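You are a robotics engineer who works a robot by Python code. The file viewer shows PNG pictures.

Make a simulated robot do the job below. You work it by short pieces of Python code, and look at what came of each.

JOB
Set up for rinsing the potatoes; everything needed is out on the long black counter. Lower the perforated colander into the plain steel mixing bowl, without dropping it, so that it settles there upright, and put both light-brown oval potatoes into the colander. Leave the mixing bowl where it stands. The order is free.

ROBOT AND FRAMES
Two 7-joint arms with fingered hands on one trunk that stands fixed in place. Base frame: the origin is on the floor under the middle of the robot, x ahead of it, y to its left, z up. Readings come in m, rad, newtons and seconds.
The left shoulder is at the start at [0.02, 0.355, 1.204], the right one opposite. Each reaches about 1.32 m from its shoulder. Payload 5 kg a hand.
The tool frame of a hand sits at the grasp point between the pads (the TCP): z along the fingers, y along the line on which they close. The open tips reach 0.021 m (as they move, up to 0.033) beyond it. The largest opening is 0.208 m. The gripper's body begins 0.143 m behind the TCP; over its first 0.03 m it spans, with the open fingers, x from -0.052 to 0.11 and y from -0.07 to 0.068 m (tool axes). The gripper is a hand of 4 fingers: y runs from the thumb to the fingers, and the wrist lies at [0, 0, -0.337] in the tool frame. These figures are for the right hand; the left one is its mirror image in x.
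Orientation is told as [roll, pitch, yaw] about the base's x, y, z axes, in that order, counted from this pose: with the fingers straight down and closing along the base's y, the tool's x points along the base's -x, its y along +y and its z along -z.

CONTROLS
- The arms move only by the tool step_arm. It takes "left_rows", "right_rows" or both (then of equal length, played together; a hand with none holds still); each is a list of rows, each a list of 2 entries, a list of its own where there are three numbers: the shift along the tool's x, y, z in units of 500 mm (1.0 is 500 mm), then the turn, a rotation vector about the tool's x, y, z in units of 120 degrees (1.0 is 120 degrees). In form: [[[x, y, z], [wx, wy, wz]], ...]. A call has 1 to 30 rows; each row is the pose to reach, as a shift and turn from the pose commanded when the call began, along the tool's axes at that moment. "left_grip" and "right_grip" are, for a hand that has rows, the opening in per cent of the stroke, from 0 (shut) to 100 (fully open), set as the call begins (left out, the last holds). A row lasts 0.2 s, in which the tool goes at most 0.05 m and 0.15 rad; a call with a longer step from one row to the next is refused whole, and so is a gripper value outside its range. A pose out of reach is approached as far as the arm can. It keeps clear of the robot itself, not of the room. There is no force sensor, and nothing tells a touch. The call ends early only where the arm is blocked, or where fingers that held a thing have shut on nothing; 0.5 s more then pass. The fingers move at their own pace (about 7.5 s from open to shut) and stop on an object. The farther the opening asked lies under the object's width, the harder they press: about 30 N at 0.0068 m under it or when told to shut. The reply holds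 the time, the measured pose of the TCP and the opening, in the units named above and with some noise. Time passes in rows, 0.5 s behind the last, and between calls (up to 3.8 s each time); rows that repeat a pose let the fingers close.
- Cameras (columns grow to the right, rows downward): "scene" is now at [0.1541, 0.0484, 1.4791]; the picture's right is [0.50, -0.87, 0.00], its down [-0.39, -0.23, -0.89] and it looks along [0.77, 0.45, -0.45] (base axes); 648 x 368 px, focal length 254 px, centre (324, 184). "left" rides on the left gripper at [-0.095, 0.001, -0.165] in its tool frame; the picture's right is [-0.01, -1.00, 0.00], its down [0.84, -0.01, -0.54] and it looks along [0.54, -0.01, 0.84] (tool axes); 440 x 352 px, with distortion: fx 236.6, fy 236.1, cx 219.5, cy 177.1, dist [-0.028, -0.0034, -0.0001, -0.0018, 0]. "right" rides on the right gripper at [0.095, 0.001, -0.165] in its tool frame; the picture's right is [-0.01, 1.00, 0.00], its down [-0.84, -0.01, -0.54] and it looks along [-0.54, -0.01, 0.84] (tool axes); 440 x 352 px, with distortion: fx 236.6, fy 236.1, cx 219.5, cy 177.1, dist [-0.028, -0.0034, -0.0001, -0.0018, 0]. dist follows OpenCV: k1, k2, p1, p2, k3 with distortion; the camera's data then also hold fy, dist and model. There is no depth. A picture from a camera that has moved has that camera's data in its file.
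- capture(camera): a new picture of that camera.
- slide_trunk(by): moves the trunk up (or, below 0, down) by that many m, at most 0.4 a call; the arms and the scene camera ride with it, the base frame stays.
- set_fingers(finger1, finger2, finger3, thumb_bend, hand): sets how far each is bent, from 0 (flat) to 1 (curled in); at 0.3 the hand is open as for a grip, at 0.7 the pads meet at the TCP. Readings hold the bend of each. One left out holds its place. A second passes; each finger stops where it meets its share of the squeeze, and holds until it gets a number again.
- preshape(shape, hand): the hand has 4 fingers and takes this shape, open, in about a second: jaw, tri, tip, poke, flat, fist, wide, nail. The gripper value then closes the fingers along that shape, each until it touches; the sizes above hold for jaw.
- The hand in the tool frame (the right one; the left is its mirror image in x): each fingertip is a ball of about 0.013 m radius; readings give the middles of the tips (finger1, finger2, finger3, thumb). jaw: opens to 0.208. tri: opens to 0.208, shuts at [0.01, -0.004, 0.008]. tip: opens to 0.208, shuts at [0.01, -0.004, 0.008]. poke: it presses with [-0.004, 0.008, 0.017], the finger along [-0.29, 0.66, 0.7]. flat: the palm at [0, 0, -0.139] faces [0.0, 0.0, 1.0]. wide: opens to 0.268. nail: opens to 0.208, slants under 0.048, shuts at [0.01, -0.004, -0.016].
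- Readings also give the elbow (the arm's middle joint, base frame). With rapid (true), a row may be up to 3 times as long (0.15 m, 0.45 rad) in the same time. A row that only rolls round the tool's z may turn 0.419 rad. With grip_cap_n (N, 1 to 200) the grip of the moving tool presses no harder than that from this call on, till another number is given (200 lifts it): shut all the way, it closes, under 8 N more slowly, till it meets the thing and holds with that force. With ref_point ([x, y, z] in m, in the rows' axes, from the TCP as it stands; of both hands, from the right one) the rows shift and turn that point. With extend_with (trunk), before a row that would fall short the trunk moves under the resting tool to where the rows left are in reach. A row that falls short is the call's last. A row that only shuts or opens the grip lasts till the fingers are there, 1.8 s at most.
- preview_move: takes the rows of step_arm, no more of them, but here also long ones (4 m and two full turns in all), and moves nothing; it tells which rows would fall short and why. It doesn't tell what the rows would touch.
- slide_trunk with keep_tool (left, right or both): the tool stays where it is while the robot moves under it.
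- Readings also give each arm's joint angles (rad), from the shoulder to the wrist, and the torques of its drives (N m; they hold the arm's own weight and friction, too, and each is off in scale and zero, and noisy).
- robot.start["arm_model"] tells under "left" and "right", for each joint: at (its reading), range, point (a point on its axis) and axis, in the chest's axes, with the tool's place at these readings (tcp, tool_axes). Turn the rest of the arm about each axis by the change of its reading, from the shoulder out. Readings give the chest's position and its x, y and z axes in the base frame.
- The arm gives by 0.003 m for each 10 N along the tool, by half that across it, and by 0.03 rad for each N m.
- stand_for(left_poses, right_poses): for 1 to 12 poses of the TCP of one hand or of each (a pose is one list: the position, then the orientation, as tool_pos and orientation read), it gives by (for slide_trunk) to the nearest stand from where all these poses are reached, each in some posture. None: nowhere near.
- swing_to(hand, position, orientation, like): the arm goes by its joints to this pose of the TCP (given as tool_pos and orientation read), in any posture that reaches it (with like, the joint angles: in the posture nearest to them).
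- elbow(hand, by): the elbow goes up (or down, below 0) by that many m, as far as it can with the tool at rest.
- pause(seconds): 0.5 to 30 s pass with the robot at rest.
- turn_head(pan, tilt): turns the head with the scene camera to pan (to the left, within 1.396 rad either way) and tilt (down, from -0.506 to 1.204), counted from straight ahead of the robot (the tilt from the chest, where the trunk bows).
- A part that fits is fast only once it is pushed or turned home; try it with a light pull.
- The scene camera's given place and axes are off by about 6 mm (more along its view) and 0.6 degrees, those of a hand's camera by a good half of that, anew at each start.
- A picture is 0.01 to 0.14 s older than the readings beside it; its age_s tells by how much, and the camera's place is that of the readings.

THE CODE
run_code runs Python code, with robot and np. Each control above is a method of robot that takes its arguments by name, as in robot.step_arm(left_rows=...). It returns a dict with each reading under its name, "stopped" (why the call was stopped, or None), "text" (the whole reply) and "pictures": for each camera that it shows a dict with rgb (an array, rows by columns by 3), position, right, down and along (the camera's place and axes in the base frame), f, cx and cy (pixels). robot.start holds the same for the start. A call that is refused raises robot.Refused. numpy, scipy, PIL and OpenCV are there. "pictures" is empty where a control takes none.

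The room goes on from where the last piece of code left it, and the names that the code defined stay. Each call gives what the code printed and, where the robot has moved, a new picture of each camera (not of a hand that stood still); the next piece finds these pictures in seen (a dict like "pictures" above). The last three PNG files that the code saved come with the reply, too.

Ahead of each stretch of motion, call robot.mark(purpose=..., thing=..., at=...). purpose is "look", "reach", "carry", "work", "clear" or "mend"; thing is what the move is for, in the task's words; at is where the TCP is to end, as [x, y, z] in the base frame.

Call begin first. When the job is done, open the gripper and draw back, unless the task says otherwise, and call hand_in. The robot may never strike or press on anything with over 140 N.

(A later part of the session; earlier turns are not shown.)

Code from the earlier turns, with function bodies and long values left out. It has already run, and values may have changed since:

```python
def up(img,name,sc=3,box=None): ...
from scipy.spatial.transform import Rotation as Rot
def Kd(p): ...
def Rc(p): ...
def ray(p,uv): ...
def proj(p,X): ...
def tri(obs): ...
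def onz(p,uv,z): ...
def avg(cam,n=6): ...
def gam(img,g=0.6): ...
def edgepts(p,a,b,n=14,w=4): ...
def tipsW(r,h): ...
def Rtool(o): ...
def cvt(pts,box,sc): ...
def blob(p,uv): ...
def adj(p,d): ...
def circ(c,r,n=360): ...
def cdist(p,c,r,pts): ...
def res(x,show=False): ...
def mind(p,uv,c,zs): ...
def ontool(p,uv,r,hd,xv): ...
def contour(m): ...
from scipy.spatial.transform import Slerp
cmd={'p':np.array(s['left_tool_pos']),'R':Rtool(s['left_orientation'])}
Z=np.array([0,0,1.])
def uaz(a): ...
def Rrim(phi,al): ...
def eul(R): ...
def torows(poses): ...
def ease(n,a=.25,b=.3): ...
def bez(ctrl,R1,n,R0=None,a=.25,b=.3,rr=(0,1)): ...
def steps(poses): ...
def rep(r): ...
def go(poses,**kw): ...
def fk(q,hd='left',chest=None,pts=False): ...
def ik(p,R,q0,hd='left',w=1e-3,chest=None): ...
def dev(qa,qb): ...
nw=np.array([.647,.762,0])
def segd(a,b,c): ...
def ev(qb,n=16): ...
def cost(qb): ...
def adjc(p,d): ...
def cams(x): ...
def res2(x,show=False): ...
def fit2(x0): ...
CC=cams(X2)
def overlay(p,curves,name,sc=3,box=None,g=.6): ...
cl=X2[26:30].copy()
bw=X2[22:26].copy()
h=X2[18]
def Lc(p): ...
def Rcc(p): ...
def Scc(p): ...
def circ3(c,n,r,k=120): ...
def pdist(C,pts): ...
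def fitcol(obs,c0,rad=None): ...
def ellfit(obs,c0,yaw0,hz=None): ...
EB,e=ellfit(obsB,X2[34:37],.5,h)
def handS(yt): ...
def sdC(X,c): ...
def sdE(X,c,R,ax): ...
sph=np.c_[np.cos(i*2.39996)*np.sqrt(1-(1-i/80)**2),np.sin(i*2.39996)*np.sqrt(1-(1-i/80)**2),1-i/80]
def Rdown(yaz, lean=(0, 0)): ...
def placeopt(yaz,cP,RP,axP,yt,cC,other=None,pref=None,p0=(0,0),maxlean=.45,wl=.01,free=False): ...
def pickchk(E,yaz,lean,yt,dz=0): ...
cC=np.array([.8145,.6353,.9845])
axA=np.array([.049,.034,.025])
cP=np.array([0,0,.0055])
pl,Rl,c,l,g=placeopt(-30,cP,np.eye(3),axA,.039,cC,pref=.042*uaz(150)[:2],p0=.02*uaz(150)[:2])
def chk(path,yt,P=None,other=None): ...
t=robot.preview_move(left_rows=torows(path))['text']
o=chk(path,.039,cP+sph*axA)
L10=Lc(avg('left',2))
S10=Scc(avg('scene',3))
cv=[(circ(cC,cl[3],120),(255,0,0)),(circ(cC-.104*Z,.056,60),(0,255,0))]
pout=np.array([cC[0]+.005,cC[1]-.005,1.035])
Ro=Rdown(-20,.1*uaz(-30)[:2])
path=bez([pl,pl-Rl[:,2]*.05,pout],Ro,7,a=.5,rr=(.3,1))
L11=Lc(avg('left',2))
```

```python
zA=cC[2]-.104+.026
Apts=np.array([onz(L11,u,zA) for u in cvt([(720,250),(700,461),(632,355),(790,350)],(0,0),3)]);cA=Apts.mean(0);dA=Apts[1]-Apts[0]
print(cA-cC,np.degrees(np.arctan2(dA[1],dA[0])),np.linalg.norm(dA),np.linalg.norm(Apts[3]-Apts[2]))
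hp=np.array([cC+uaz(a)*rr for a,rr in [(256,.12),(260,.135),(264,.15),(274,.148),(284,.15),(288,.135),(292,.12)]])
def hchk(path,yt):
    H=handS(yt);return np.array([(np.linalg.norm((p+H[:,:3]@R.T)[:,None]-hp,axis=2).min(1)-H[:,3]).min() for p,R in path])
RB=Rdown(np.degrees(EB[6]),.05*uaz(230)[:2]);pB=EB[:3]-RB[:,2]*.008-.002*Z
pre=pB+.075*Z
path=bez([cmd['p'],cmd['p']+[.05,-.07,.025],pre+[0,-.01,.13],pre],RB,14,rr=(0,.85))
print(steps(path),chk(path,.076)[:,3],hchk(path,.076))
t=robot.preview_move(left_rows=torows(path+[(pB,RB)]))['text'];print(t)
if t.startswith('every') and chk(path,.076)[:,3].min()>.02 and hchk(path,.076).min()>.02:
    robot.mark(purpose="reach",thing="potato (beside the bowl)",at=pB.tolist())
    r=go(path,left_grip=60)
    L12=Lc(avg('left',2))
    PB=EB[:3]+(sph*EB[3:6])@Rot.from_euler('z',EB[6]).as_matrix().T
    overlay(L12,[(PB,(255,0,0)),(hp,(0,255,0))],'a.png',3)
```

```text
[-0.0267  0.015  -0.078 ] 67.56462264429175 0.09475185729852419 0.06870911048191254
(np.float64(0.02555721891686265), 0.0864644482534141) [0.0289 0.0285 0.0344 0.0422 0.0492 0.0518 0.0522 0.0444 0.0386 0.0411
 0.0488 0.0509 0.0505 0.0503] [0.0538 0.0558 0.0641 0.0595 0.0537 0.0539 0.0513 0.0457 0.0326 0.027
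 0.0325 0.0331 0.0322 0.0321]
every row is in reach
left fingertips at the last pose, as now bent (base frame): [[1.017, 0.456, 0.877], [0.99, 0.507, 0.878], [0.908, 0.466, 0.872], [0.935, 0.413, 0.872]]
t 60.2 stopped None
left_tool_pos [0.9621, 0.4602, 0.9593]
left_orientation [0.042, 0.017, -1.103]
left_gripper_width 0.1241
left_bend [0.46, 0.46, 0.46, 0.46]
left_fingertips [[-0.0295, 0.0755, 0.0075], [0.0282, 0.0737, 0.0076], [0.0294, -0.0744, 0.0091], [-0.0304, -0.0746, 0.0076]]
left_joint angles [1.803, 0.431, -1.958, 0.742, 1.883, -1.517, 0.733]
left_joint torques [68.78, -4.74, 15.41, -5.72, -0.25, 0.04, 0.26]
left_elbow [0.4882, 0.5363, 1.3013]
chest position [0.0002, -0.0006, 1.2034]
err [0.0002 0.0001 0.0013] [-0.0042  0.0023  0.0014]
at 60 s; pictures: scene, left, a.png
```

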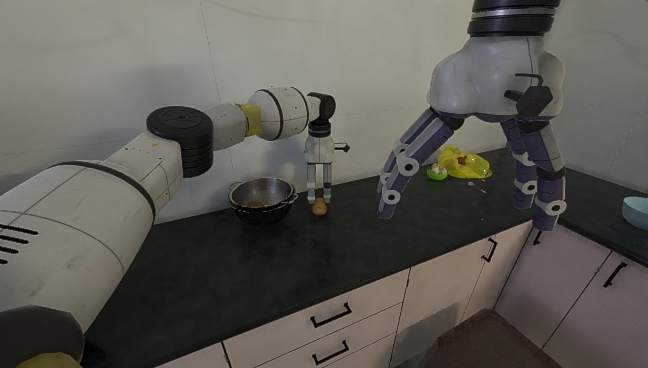

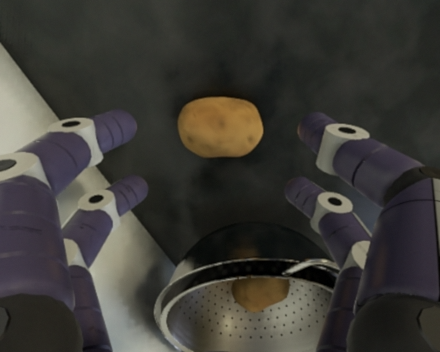

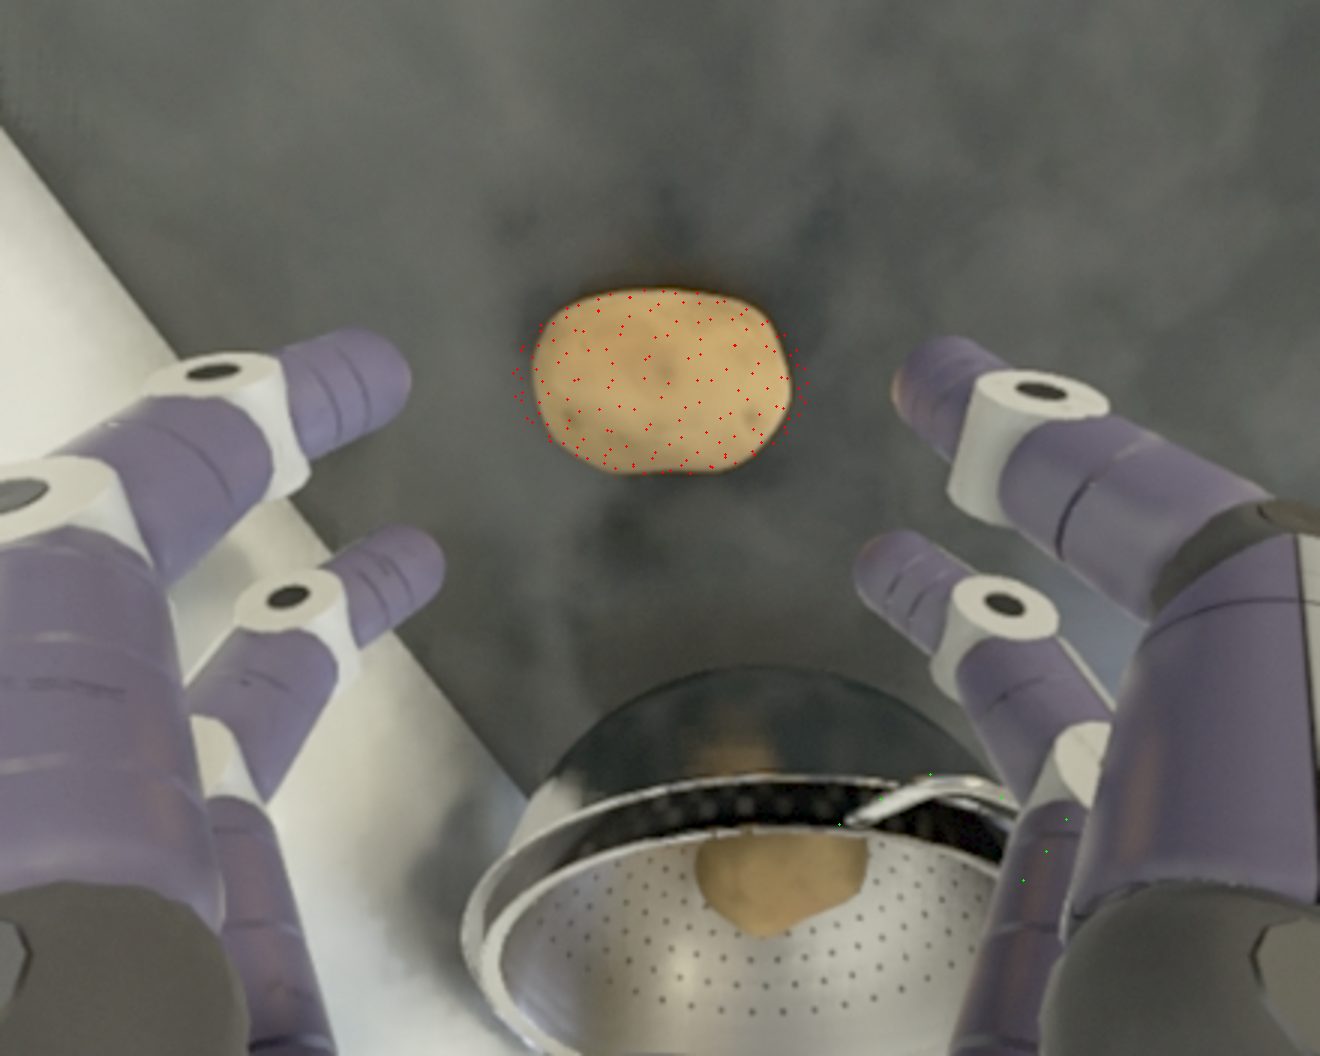

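```python
path=bez([cmd['p'],pB],RB,6);print(chk(path,.076)[:,3],hchk(path,.076))
robot.mark(purpose="reach",thing="potato (beside the bowl)",at=pB.tolist())
r=go(path)
r=go([(pB,RB)]*2,left_grip=0,grip_cap_n=15)
L13=Lc(avg('left',2));overlay(L13,[(PB,(255,0,0))],'a.png',3)
```

```text
[0.0499 0.0496 0.0494 0.0485 0.0477 0.0472] [0.0315 0.0311 0.0308 0.0309 0.0303 0.0312]
t 61.9 stopped None
left_tool_pos [0.9604, 0.461, 0.8836]
left_orientation [0.048, 0.022, -1.102]
left_gripper_width 0.1241
left_bend [0.46, 0.46, 0.46, 0.46]
left_fingertips [[-0.0295, 0.0755, 0.0075], [0.0282, 0.0737, 0.0076], [0.0294, -0.0744, 0.0091], [-0.0304, -0.0746, 0.0076]]
left_joint angles [1.731, 0.449, -1.967, 0.782, 1.857, -1.428, 0.759]
left_joint torques [69.19, -4.05, 17.26, -5.96, -0.12, -0.07, 0.25]
left_elbow [0.491, 0.5431, 1.2656]
chest position [0.0001, -0.0007, 1.203]
err [-0.0015  0.0009  0.0006] [ 0.0029 -0.0008  0.0023]
t 64.8 stopped None
left_tool_pos [0.9604, 0.4608, 0.8833]
left_orientation [0.046, 0.02, -1.102]
left_gripper_width 0.063
left_bend [0.58, 0.58, 0.58, 0.58]
left_fingertips [[-0.0294, 0.0438, 0.0074], [0.0287, 0.0435, 0.0075], [0.0286, -0.0428, 0.0078], [-0.0301, -0.0435, 0.0088]]
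left_joint angles [1.731, 0.449, -1.967, 0.782, 1.857, -1.428, 0.759]
left_joint torques [69.91, -4.87, 16.88, -5.74, -0.33, 0.17, 0.3]
left_elbow [0.4883, 0.5492, 1.2645]
chest position [0.0002, -0.0007, 1.2029]
err [-0.0015  0.0007  0.0003] [0.0002 0.     0.0023]
at 65 s; pictures: scene, left, a.png
```

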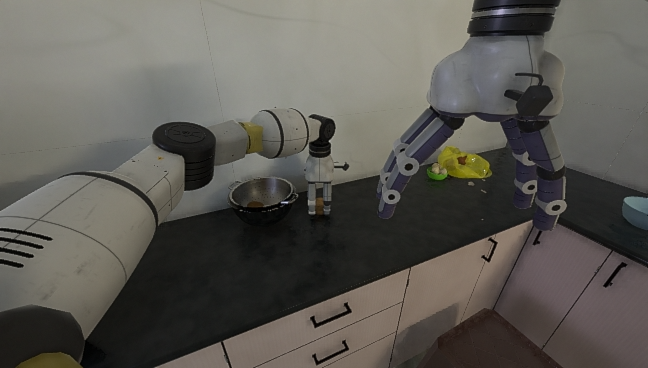

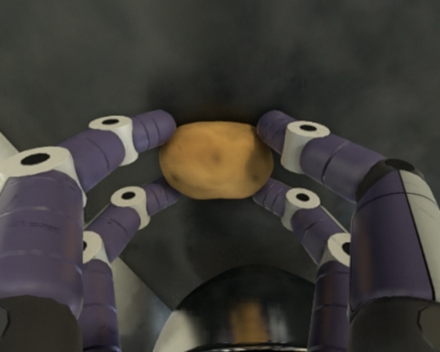

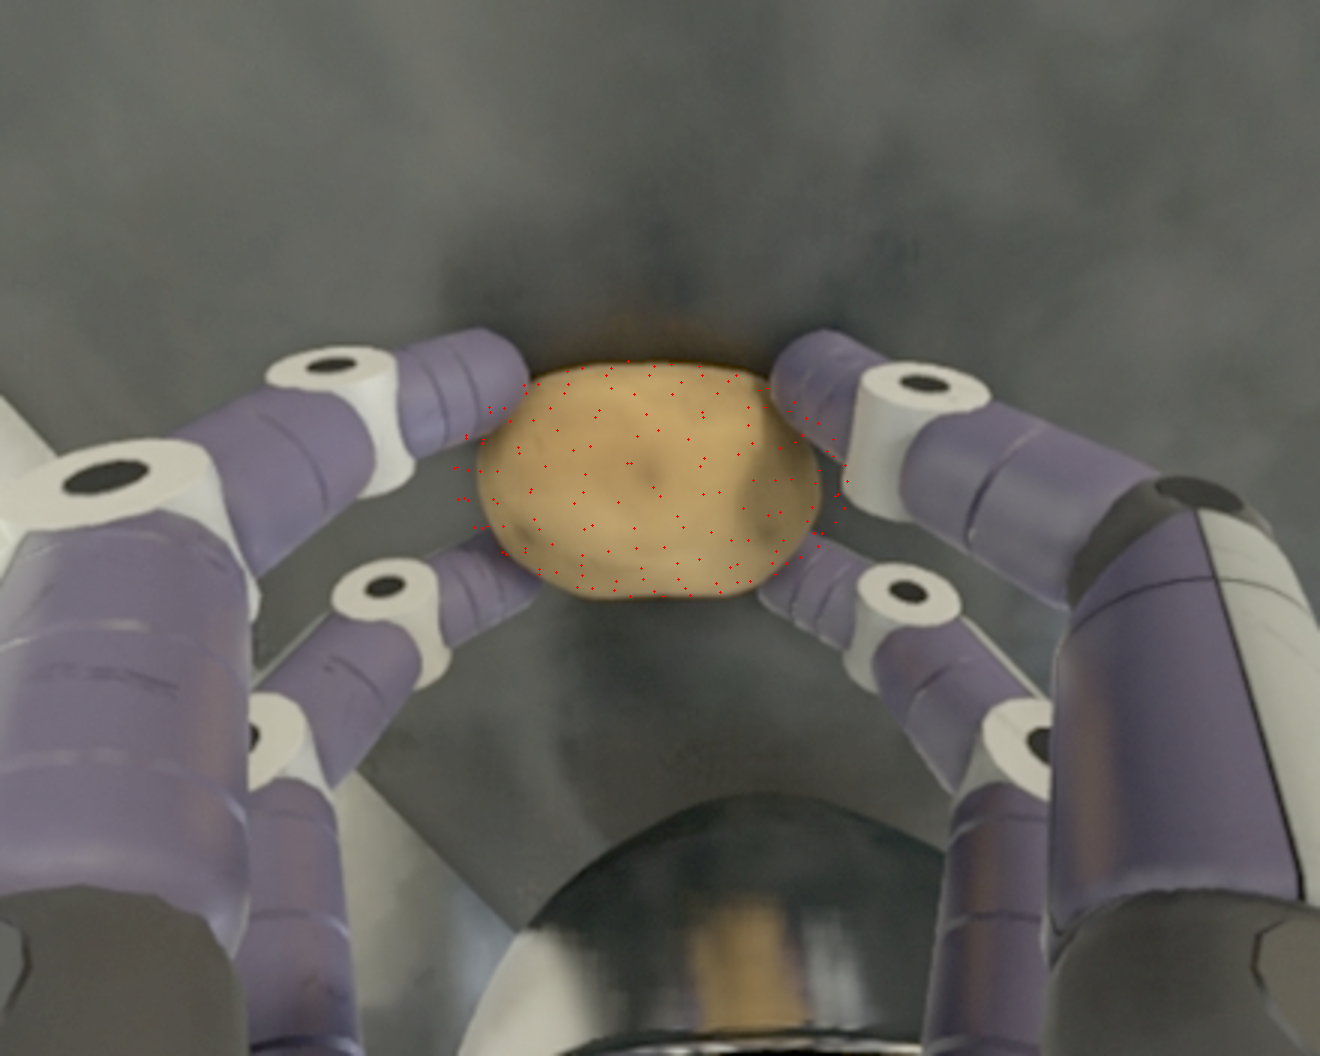

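```python
oth=(cA,Rot.from_euler('z',63,degrees=True).as_matrix(),np.array([.051,.0355,.026]))
axB=np.array([.035,.051,.026]);cP=np.array([0,0,.006])
pl,Rl,c,l,g=placeopt(62,cP,np.eye(3),axB,.0435,cC,other=oth,p0=.03*uaz(-29)[:2],wl=.003);print(pl,c-cC+[0,0,.104],l,g)
path=bez([cmd['p'],cmd['p']+[0,-.01,.17],cmd['p']+[-.02,.01,.24],pl-Rl[:,2]*.06+.17*Z,pl-Rl[:,2]*.09+.02*Z,pl],Rl,24,a=.22,b=.45,rr=(.25,.85))
print(steps(path));print(np.c_[chk(path,.0435,cP+sph*axB,oth),hchk(path,.0435)])
t=robot.preview_move(left_rows=torows(path))['text'];print(t)
print(ik(pl,Rl,np.array(r['left_joint angles'])),'wrist to wall',1.159-(pl-Rl[:,2]*.337)@nw)
```

```text
[0.8404 0.6132 0.9246] [ 0.0284 -0.0242  0.039 ] [-0.45    0.3632  0.    ] [-0.0002, 0.0099, 0.023, -0.0, -0.0001]
(np.float64(0.027196998005134063), 0.07793965026213197)
[[ 0.9619  0.4598  0.887   0.0474  0.1071  0.1552  0.1821  0.0316]
 [ 0.9618  0.4592  0.8988  0.0477  0.1023  0.1567  0.1819  0.0314]
 [ 0.9615  0.4586  0.9172  0.0491  0.0912  0.1586  0.1819  0.031 ]
 [ 0.9605  0.4584  0.9406  0.0486  0.0766  0.1608  0.1819  0.0324]
 [ 0.9583  0.4596  0.967   0.0469  0.0638  0.1639  0.182   0.0336]
 [ 0.9544  0.4629  0.9937  0.0436  0.056   0.1659  0.1828  0.0363]
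 [ 0.9482  0.4692  1.0194  0.0426  0.0527  0.168   0.1839  0.0412]
 [ 0.9392  0.4792  1.043   0.0484  0.055   0.17    0.1841  0.0471]
 [ 0.9272  0.4931  1.063   0.0569  0.0587  0.17    0.1816  0.0568]
 [ 0.9126  0.5106  1.0778  0.066   0.0641  0.1672  0.1764  0.0659]
 [ 0.8963  0.5304  1.0866  0.0734  0.0698  0.1612  0.1682  0.0744]
 [ 0.8793  0.5514  1.089   0.0764  0.0725  0.1517  0.1565  0.0808]
 [ 0.8626  0.5724  1.0847  0.0771  0.0743  0.1384  0.141   0.0829]
 [ 0.8474  0.5917  1.0734  0.0738  0.0738  0.1197  0.1216  0.0777]
 [ 0.8353  0.6075  1.0556  0.0658  0.0705  0.096   0.0985  0.0723]
 [ 0.8278  0.618   1.0335  0.0539  0.0642  0.0705  0.0737  0.0656]
 [ 0.8247  0.6232  1.0102  0.0381  0.0576  0.0456  0.0498  0.0558]
 [ 0.8251  0.6244  0.9882  0.0218  0.0542  0.0243  0.0295  0.0474]
 [ 0.8276  0.6231  0.9689  0.0097  0.0471  0.0092  0.0138  0.0407]
 [ 0.8311  0.6206  0.953   0.0036  0.0362  0.0003  0.0027  0.0347]
 [ 0.8346  0.6178  0.9405  0.005   0.0259 -0.0018 -0.001   0.0301]
 [ 0.8377  0.6154  0.9316  0.0052  0.017  -0.0006 -0.0021  0.0263]
 [ 0.8397  0.6138  0.9263  0.0047  0.0117  0.0006 -0.0009  0.0245]
 [ 0.8404  0.6132  0.9246  0.0043  0.0099  0.001  -0.0001  0.0236]]
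every row is in reach
left fingertips at the last pose, as now bent (base frame): [[0.888, 0.638, 0.929], [0.844, 0.659, 0.898], [0.801, 0.584, 0.907], [0.846, 0.562, 0.938]]
(array([ 1.8058,  1.1995, -1.8822,  1.4825,  1.9334, -0.9656,  1.2532]), np.float64(8.420384053885403e-06)) wrist to wall 0.15261046487035723
at 65 s; pictures: scene
```

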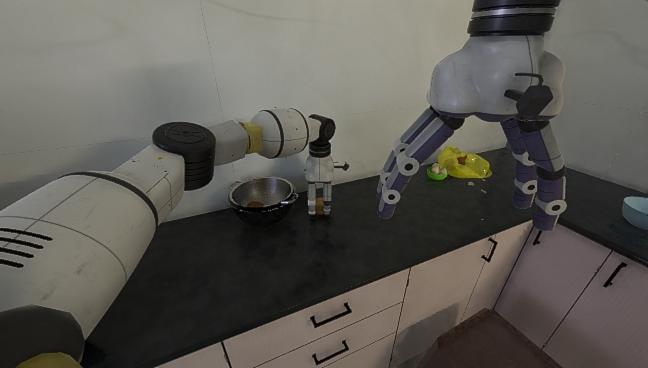

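```python
pl,Rl,c,l,g=placeopt(62,cP,np.eye(3),axB,.0435,cC,other=oth,p0=.03*uaz(-29)[:2],wl=.003,maxlean=.40);print(pl,c-cC+[0,0,.104],l,g)
path=bez([cmd['p'],cmd['p']+[0,-.01,.17],cmd['p']+[-.02,.01,.22],pl-Rl[:,2]*.07+.14*Z,pl-Rl[:,2]*.07+.03*Z,pl],Rl,23,a=.22,b=.45,rr=(.25,.85))
o=np.c_[chk(path,.0435,cP+sph*axB,oth),hchk(path,.0435)];print(o[-8:],o[:,3:].min(0))
t=robot.preview_move(left_rows=torows(path))['text'];print(t)
if t.startswith('every') and o[:,3:].min()>-.0015:
    robot.mark(purpose="carry",thing="potato (beside the bowl)",at=pl.tolist())
    r=go(path)
    L14=Lc(avg('left',2));S14=Scc(avg('scene',3))
    overlay(L14,cv[1:],'a.png',3);overlay(S14,cv[:1],'b.png',9,(200,130,330,240))
```

```text
[0.8403 0.6123 0.9269] [ 0.0281 -0.025   0.0413] [-0.4     0.3524 -0.    ] [-0.0002, 0.0123, 0.0219, -0.0001, -0.0001]
[[ 0.8301  0.6182  1.0155  0.0444  0.0554  0.0527  0.0572  0.0523]
 [ 0.829   0.621   0.9934  0.0282  0.0514  0.0302  0.0361  0.0439]
 [ 0.8304  0.6206  0.9736  0.0162  0.0472  0.0141  0.0196  0.0387]
 [ 0.833   0.6186  0.957   0.0074  0.0369  0.0036  0.0075  0.0359]
 [ 0.8358  0.6163  0.9439  0.007   0.0269 -0.0005  0.0015  0.031 ]
 [ 0.8382  0.6142  0.9345  0.0074  0.0191 -0.0002  0.0001  0.0274]
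 [ 0.8398  0.6128  0.9288  0.0063  0.014   0.0005 -0.0003  0.0255]
 [ 0.8403  0.6123  0.9269  0.0048  0.0123  0.0009 -0.0001  0.0248]] [ 0.0048  0.0123 -0.0005 -0.0003  0.0248]
every row is in reach
left fingertips at the last pose, as now bent (base frame): [[0.888, 0.637, 0.929], [0.843, 0.659, 0.901], [0.8, 0.584, 0.911], [0.846, 0.561, 0.94]]
t 70.0 stopped None
left_tool_pos [0.8401, 0.6127, 0.9265]
left_orientation [-0.139, -0.514, -0.449]
left_gripper_width 0.0632
left_bend [0.58, 0.58, 0.58, 0.58]
left_fingertips [[-0.0294, 0.0438, 0.0074], [0.0287, 0.0435, 0.0075], [0.0286, -0.0428, 0.0078], [-0.03, -0.0424, 0.0084]]
left_joint angles [1.855, 1.159, -1.943, 1.442, 1.969, -1.014, 1.251]
left_joint torques [47.16, -14.06, 30.69, -1.34, 1.21, 2.46, 0.2]
left_elbow [0.248, 0.8082, 1.2575]
chest position [0.0004, -0.0005, 1.2034]
err [-0.0002  0.0004 -0.0004] [-0.0012  0.0041  0.0021]
at 70 s; pictures: scene, left, a.png, b.png
```

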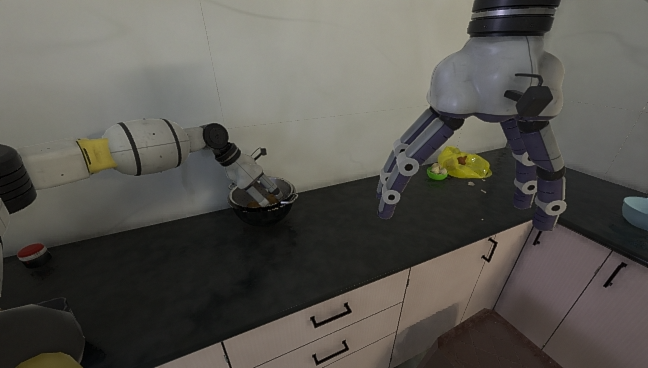

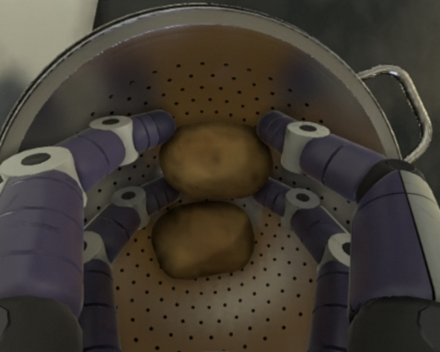

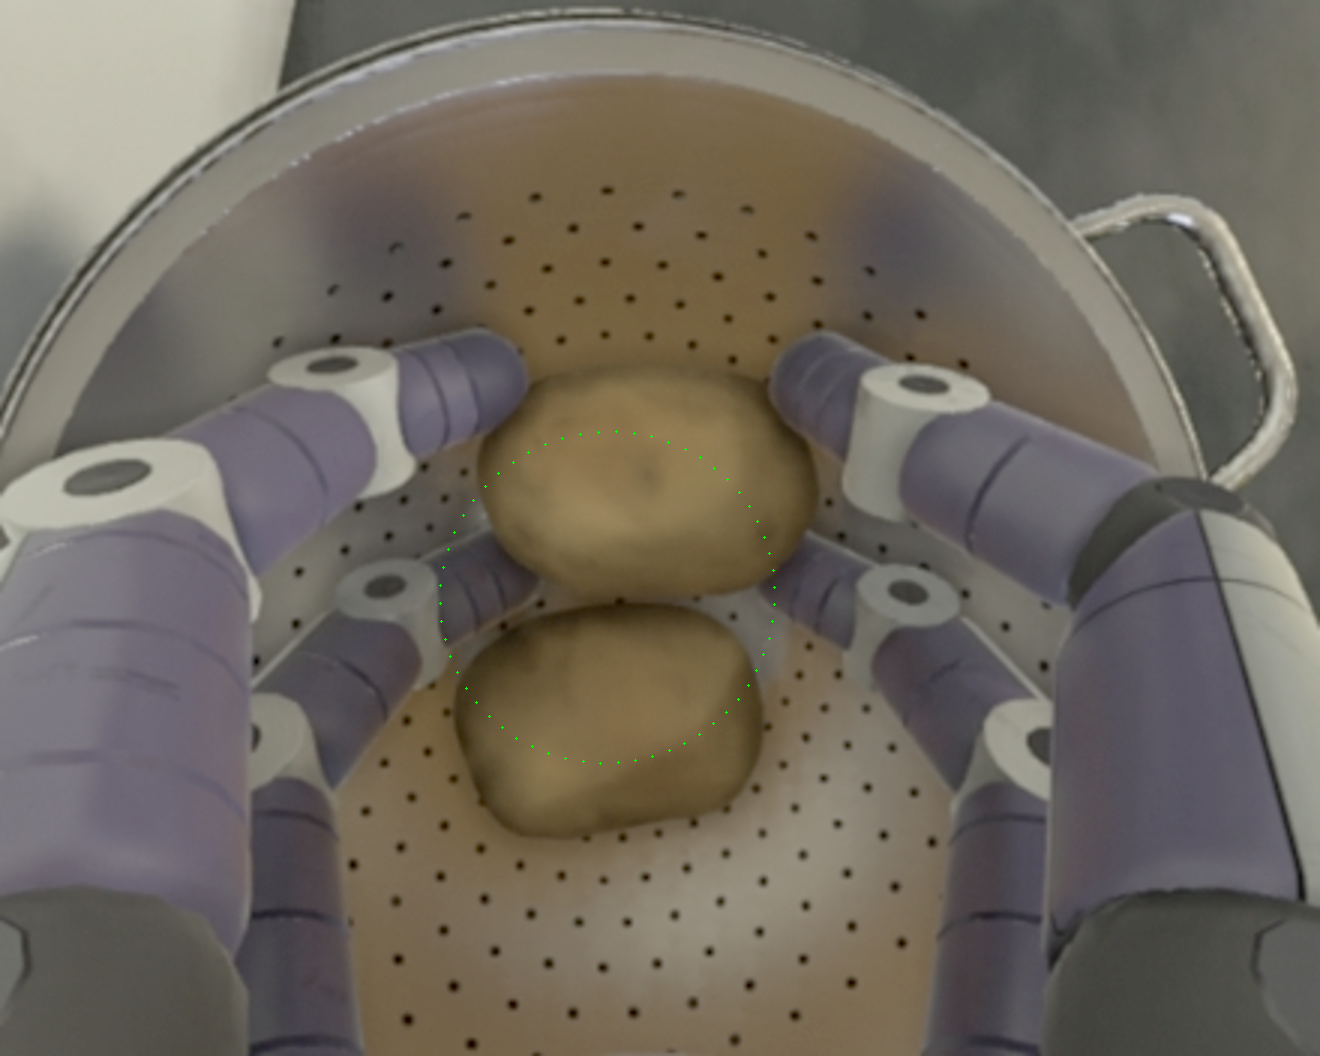

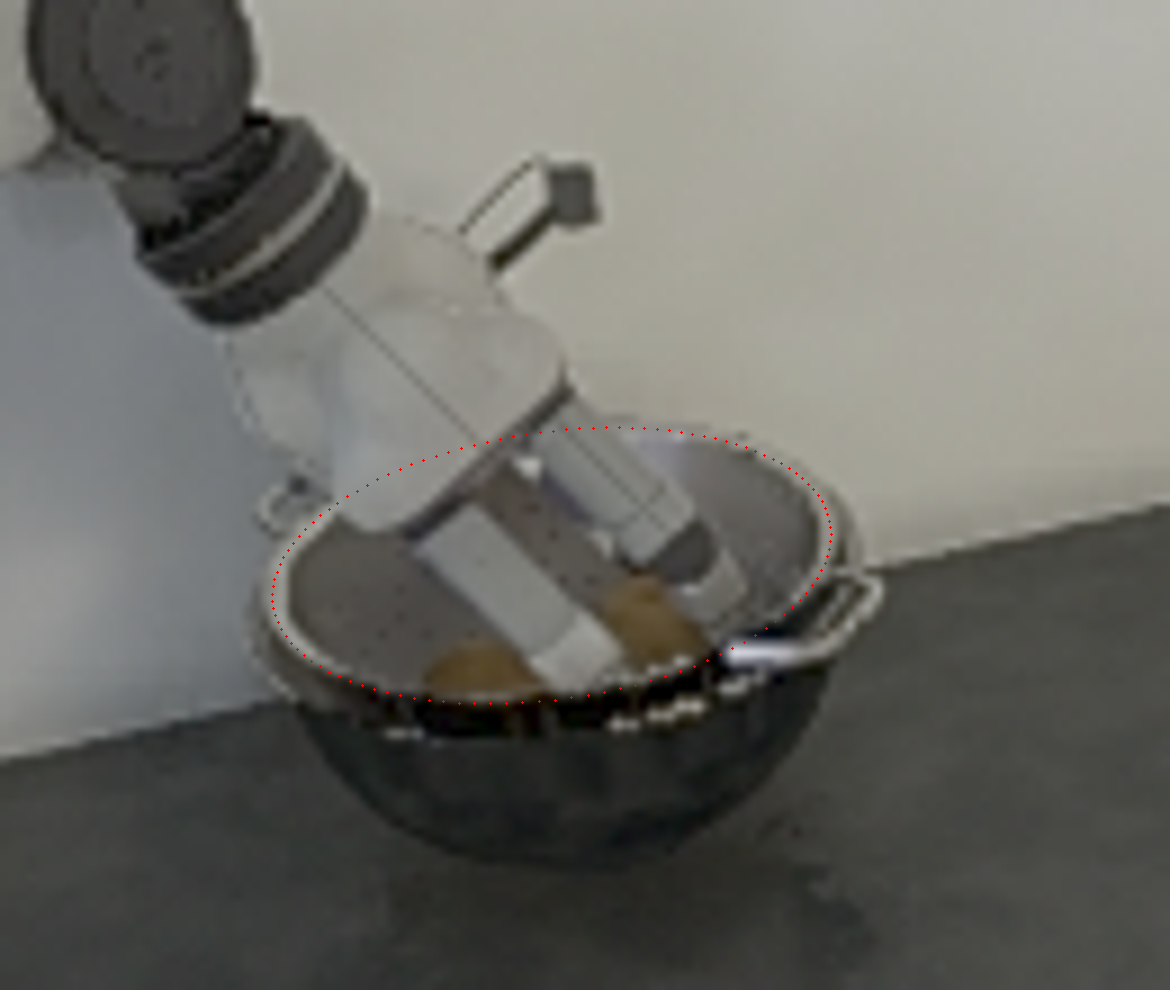

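```python
pfin=np.array([.73,.55,1.16])
robot.mark(purpose="clear",thing="potato (in the colander)",at=pfin.tolist())
r=go([(pl,Rl)],left_grip=38)
L15=Lc(avg('left',2));overlay(L15,cv[1:],'a.png',3)
Rfin=Rdown(55,.25*uaz(185)[:2])
path=bez([pl,pl-Rl[:,2]*.07+.035*Z,pl-Rl[:,2]*.09+.13*Z,pfin],Rfin,14,a=.4,rr=(.25,1))
print(steps(path));print(chk(path,.053,None,oth))
print(robot.preview_move(left_rows=torows(path))['text'])
```

```text
t 71.3 stopped None
left_tool_pos [0.8393, 0.6139, 0.9277]
left_orientation [-0.136, -0.516, -0.448]
left_gripper_width 0.0799
left_bend [0.55, 0.55, 0.55, 0.55]
left_fingertips [[-0.0296, 0.0512, 0.0077], [0.0292, 0.0529, 0.0082], [0.0288, -0.0524, 0.0091], [-0.0293, -0.0517, 0.0079]]
left_joint angles [1.857, 1.161, -1.941, 1.443, 1.967, -1.012, 1.253]
left_joint torques [44.83, -13.55, 28.16, -0.37, 0.9, 2.1, 0.29]
left_elbow [0.2487, 0.8068, 1.2552]
chest position [-0.0, -0.0007, 1.2034]
err [-0.001   0.0016  0.0008] [0.0003 0.0011 0.0046]
(np.float64(0.02812765958915342), 0.05530533139826449)
[[0.8393 0.6132 0.9306 0.0028 0.0047]
 [0.8364 0.6157 0.9415 0.0054 0.0037]
 [0.8321 0.6193 0.9587 0.0062 0.0073]
 [0.8269 0.6231 0.9812 0.0171 0.0207]
 [0.8208 0.6262 1.0072 0.031  0.0425]
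 [0.8141 0.6273 1.0345 0.0466 0.0697]
 [0.8064 0.6258 1.0615 0.0603 0.0977]
 [0.797  0.6208 1.0875 0.0776 0.1253]
 [0.7854 0.6115 1.1113 0.096  0.1512]
 [0.7714 0.5978 1.1314 0.1138 0.1739]
 [0.7561 0.5809 1.1461 0.1279 0.1921]
 [0.7425 0.565  1.1548 0.1381 0.2044]
 [0.7332 0.5539 1.1588 0.1447 0.2114]
 [0.73   0.55   1.16   0.1471 0.2136]]
every row is in reach
left fingertips at the last pose, as now bent (base frame): [[0.784, 0.576, 1.165], [0.738, 0.609, 1.154], [0.68, 0.524, 1.138], [0.726, 0.491, 1.15]]
at 72 s; pictures: scene, left, a.png
```

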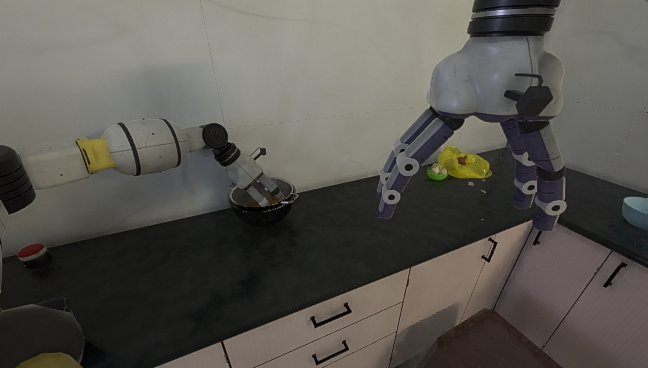

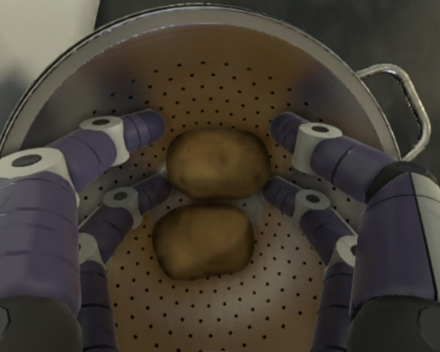

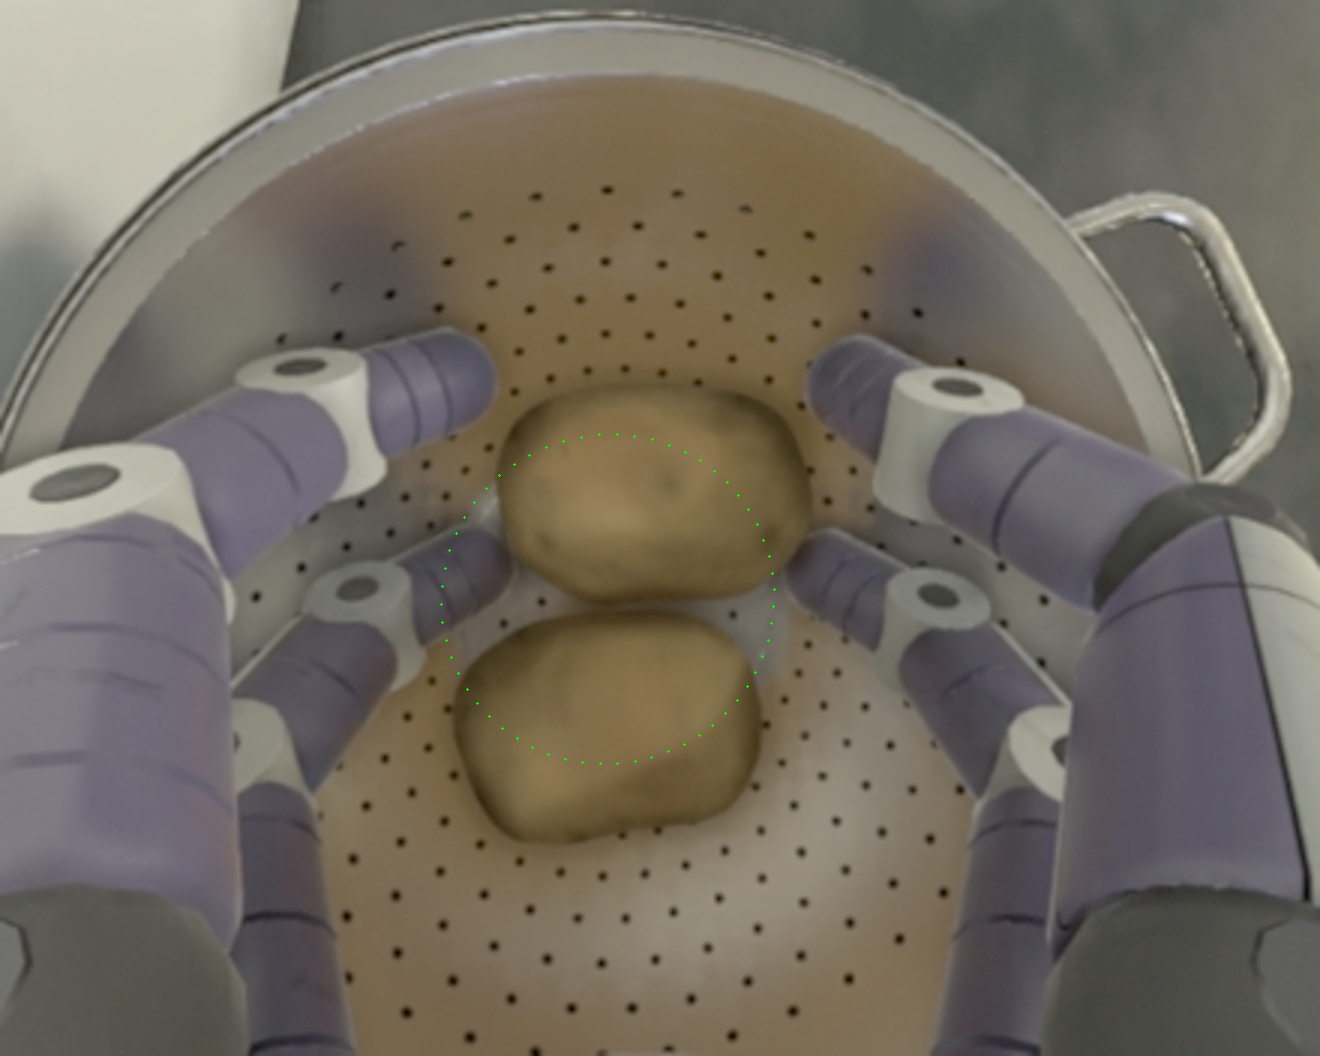

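```python
pfin=np.array([.77,.49,1.18]);Rfin=Rdown(50,.1*uaz(185)[:2])
pmid=np.array([.814,.625,1.04]);Rmid=Slerp([0,1],Rot.from_matrix([Rl,Rfin]))(.25).as_matrix()
p1=bez([pl,pl-Rl[:,2]*.04+.02*Z,pmid],Rmid,7,a=.5,b=.15,rr=(.45,1))
print(chk(p1,.053,None,oth)[:,3:].T)
robot.mark(purpose="clear",thing="colander with the potatoes",at=pfin.tolist())
r=go(p1)
r=go(bez([pmid,pmid+[-.005,-.01,.09],pfin],Rfin,11,a=.15),left_grip=70)
L16=Lc(avg('left',3));S16=Scc(avg('scene',4))
cv2=[(circ(cC,cl[3],120),(255,0,0)),(circ(bw[:3],bw[3],120),(0,255,0))]
overlay(L16,cv2,'a.png',3);overlay(S16,cv2,'b.png',9,(200,130,330,240));up(gam(S16['rgb']),'c.png',2)
```

```text
[[0.0034 0.0052 0.0084 0.0196 0.0314 0.0421 0.0493]
 [0.0046 0.0036 0.0088 0.0225 0.0412 0.0618 0.0764]]
t 74.4 stopped None
left_tool_pos [0.8146, 0.6254, 1.0397]
left_orientation [-0.068, -0.411, -0.53]
left_gripper_width 0.0791
left_bend [0.55, 0.55, 0.55, 0.55]
left_fingertips [[-0.0293, 0.0533, 0.0092], [0.029, 0.0521, 0.0081], [0.0288, -0.0524, 0.0091], [-0.0297, -0.0521, 0.0083]]
left_joint angles [2.011, 1.134, -1.904, 1.428, 1.915, -1.286, 1.283]
left_joint torques [44.98, -19.12, 28.2, -2.15, 0.83, 1.74, 0.22]
left_elbow [0.2493, 0.8025, 1.2989]
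chest position [0.0001, -0.0008, 1.2031]
err [ 0.0006  0.0004 -0.0003] [ 0.0009 -0.0011 -0.0013]
t 77.0 stopped None
left_tool_pos [0.7701, 0.4902, 1.1795]
left_orientation [0.069, -0.074, -0.701]
left_gripper_width 0.1416
left_bend [0.42, 0.42, 0.42, 0.43]
left_fingertips [[-0.0289, 0.0844, 0.0088], [0.0294, 0.0852, 0.008], [0.0288, -0.0851, 0.0082], [-0.0295, -0.0853, 0.0095]]
left_joint angles [2.203, 0.82, -1.923, 1.419, 1.908, -1.676, 1.428]
left_joint torques [49.74, -17.14, 24.82, -6.81, -0.23, 0.25, 0.24]
left_elbow [0.3275, 0.7051, 1.4113]
chest position [0.0002, -0.0007, 1.2027]
err [ 0.0001  0.0002 -0.0005] [-0.0036 -0.0014 -0.0005]
Traceback (most recent call last):
  File "code36", line 11, in <module>
    overlay(L16,cv2,'a.png',3);overlay(S16,cv2,'b.png',9,(200,130,330,240));up(gam(S16['rgb']),'c.png',2)
    ~~~~~~~^^^^^^^^^^^^^^^^^^^
  File "code16", line 13, in overlay
    for u in (proj(p,X)+.5-box[:2])*sc:
              ~~~~^^^^^
  File "code2", line 17, in proj
    return cv2.projectPoints(Xc,np.zeros(3),np.zeros(3),K,d)[0].reshape(-1,2)
           ^^^^^^^^^^^^^^^^^
AttributeError: 'list' object has no attribute 'projectPoints'
at 77 s; pictures: scene, left
```

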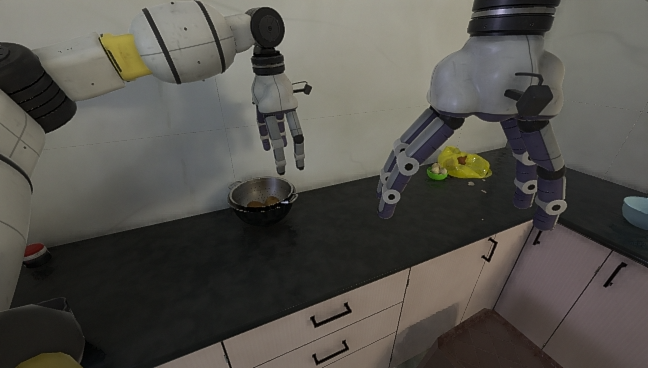

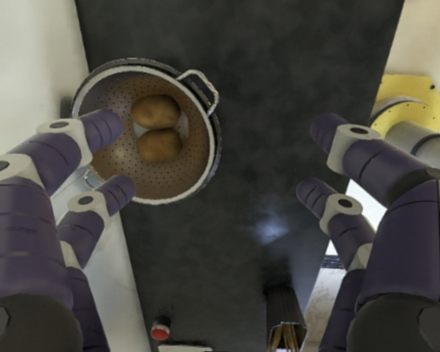

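```python
curves=cv2
import cv2
overlay(L16,curves,'a.png',3);overlay(S16,curves,'b.png',9,(200,130,330,240))
print('holder base now',onz(L16,(279,287),h),'at start',onz(CC['L'],(118,193),h))
print('jar lid',tri([(CC['S'],(66,244)),(L16,(160,333))]))
```

```text
holder base now [0.214  0.7187 0.8513] at start [0.2142 0.7405 0.8513]
jar lid (array([0.294 , 1.1634, 0.9035]), [0.0018, 0.0018])
at 77 s; pictures: a.png, b.png
```

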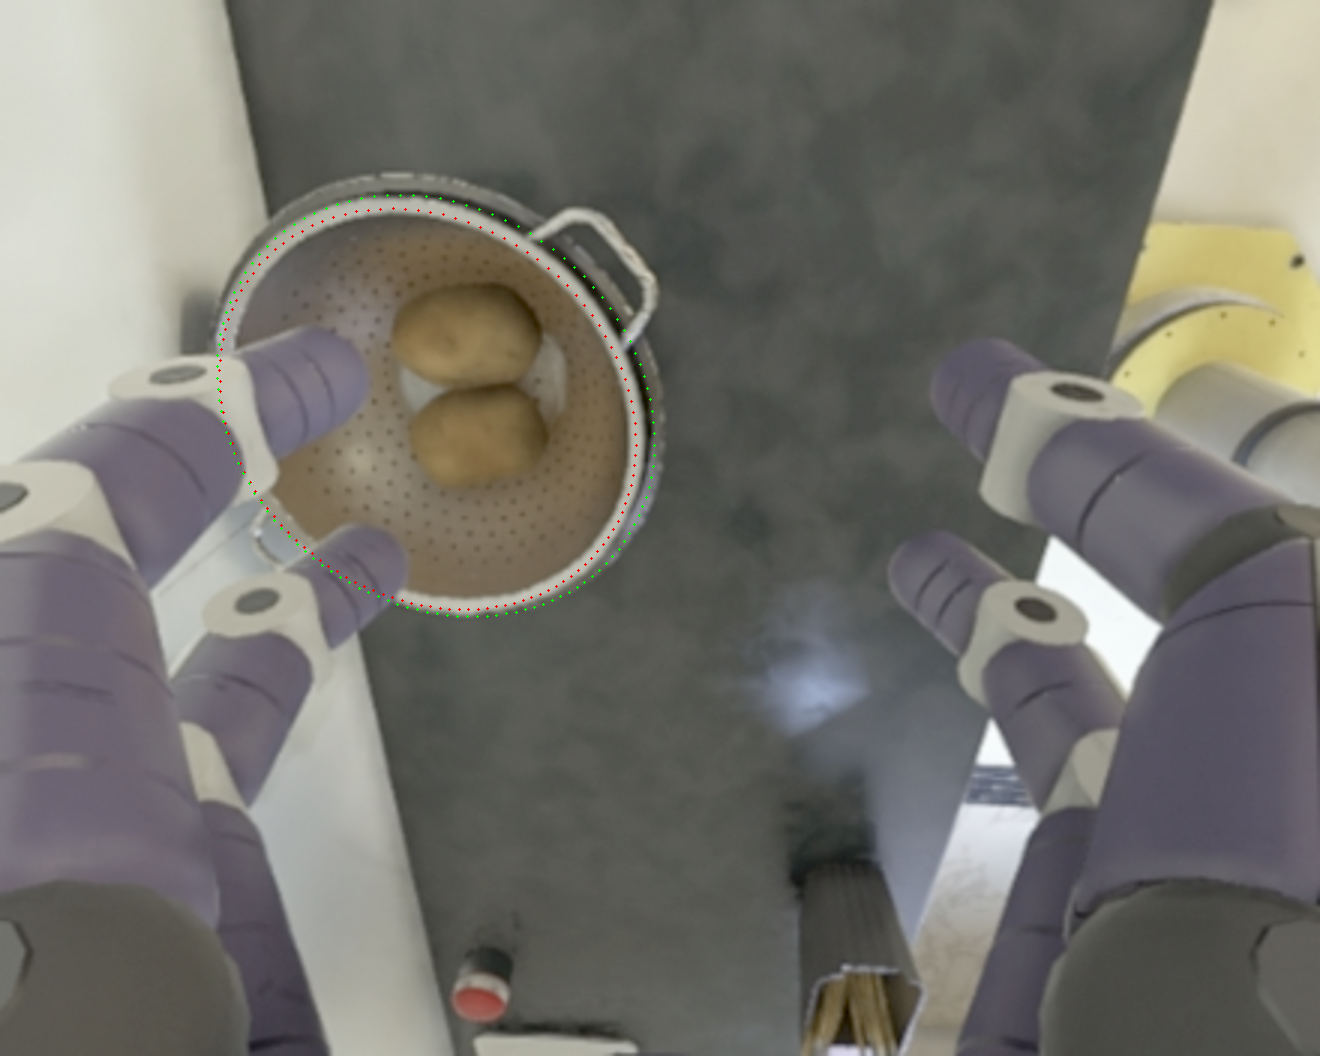

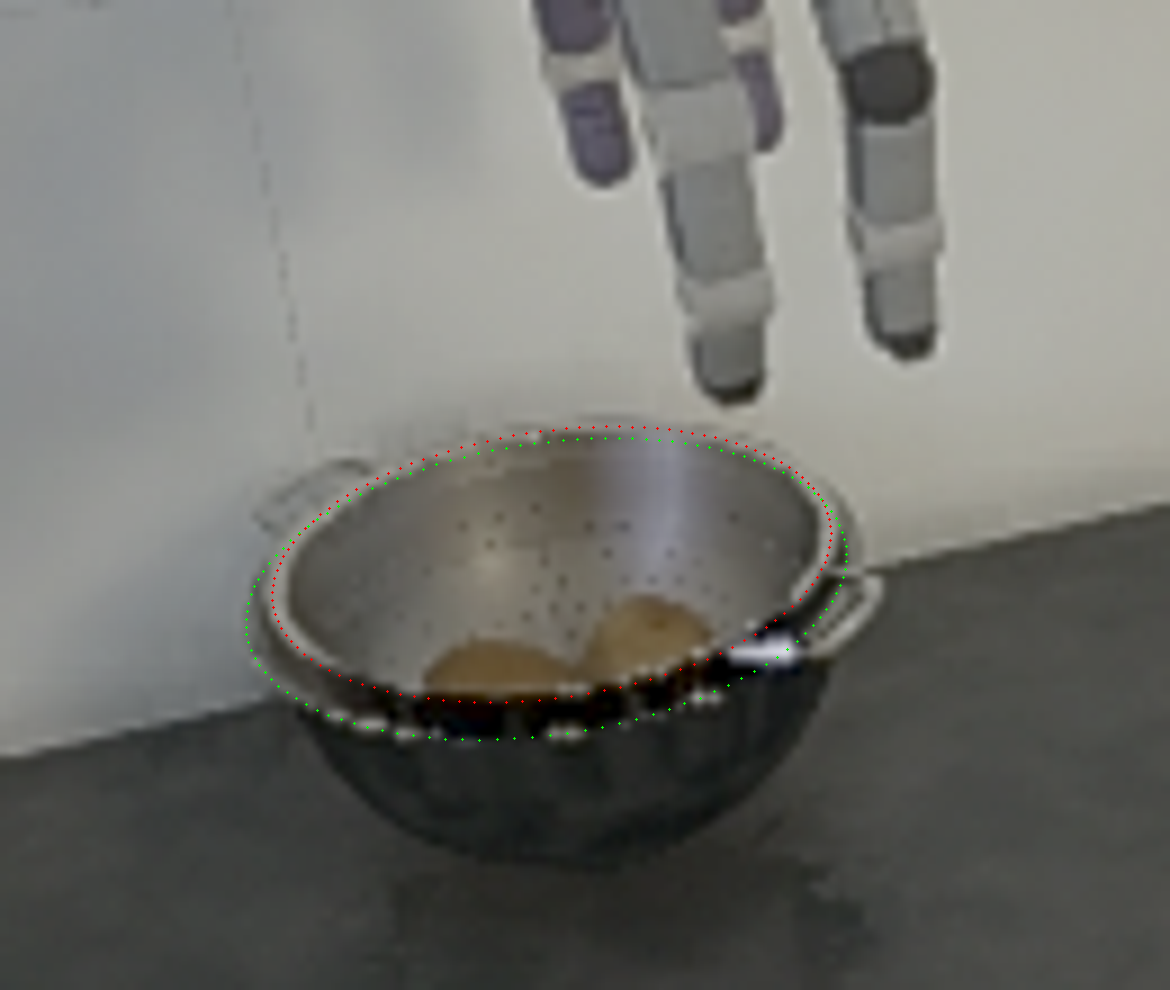

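Request:
hand_in()

```text
Handed in.
```

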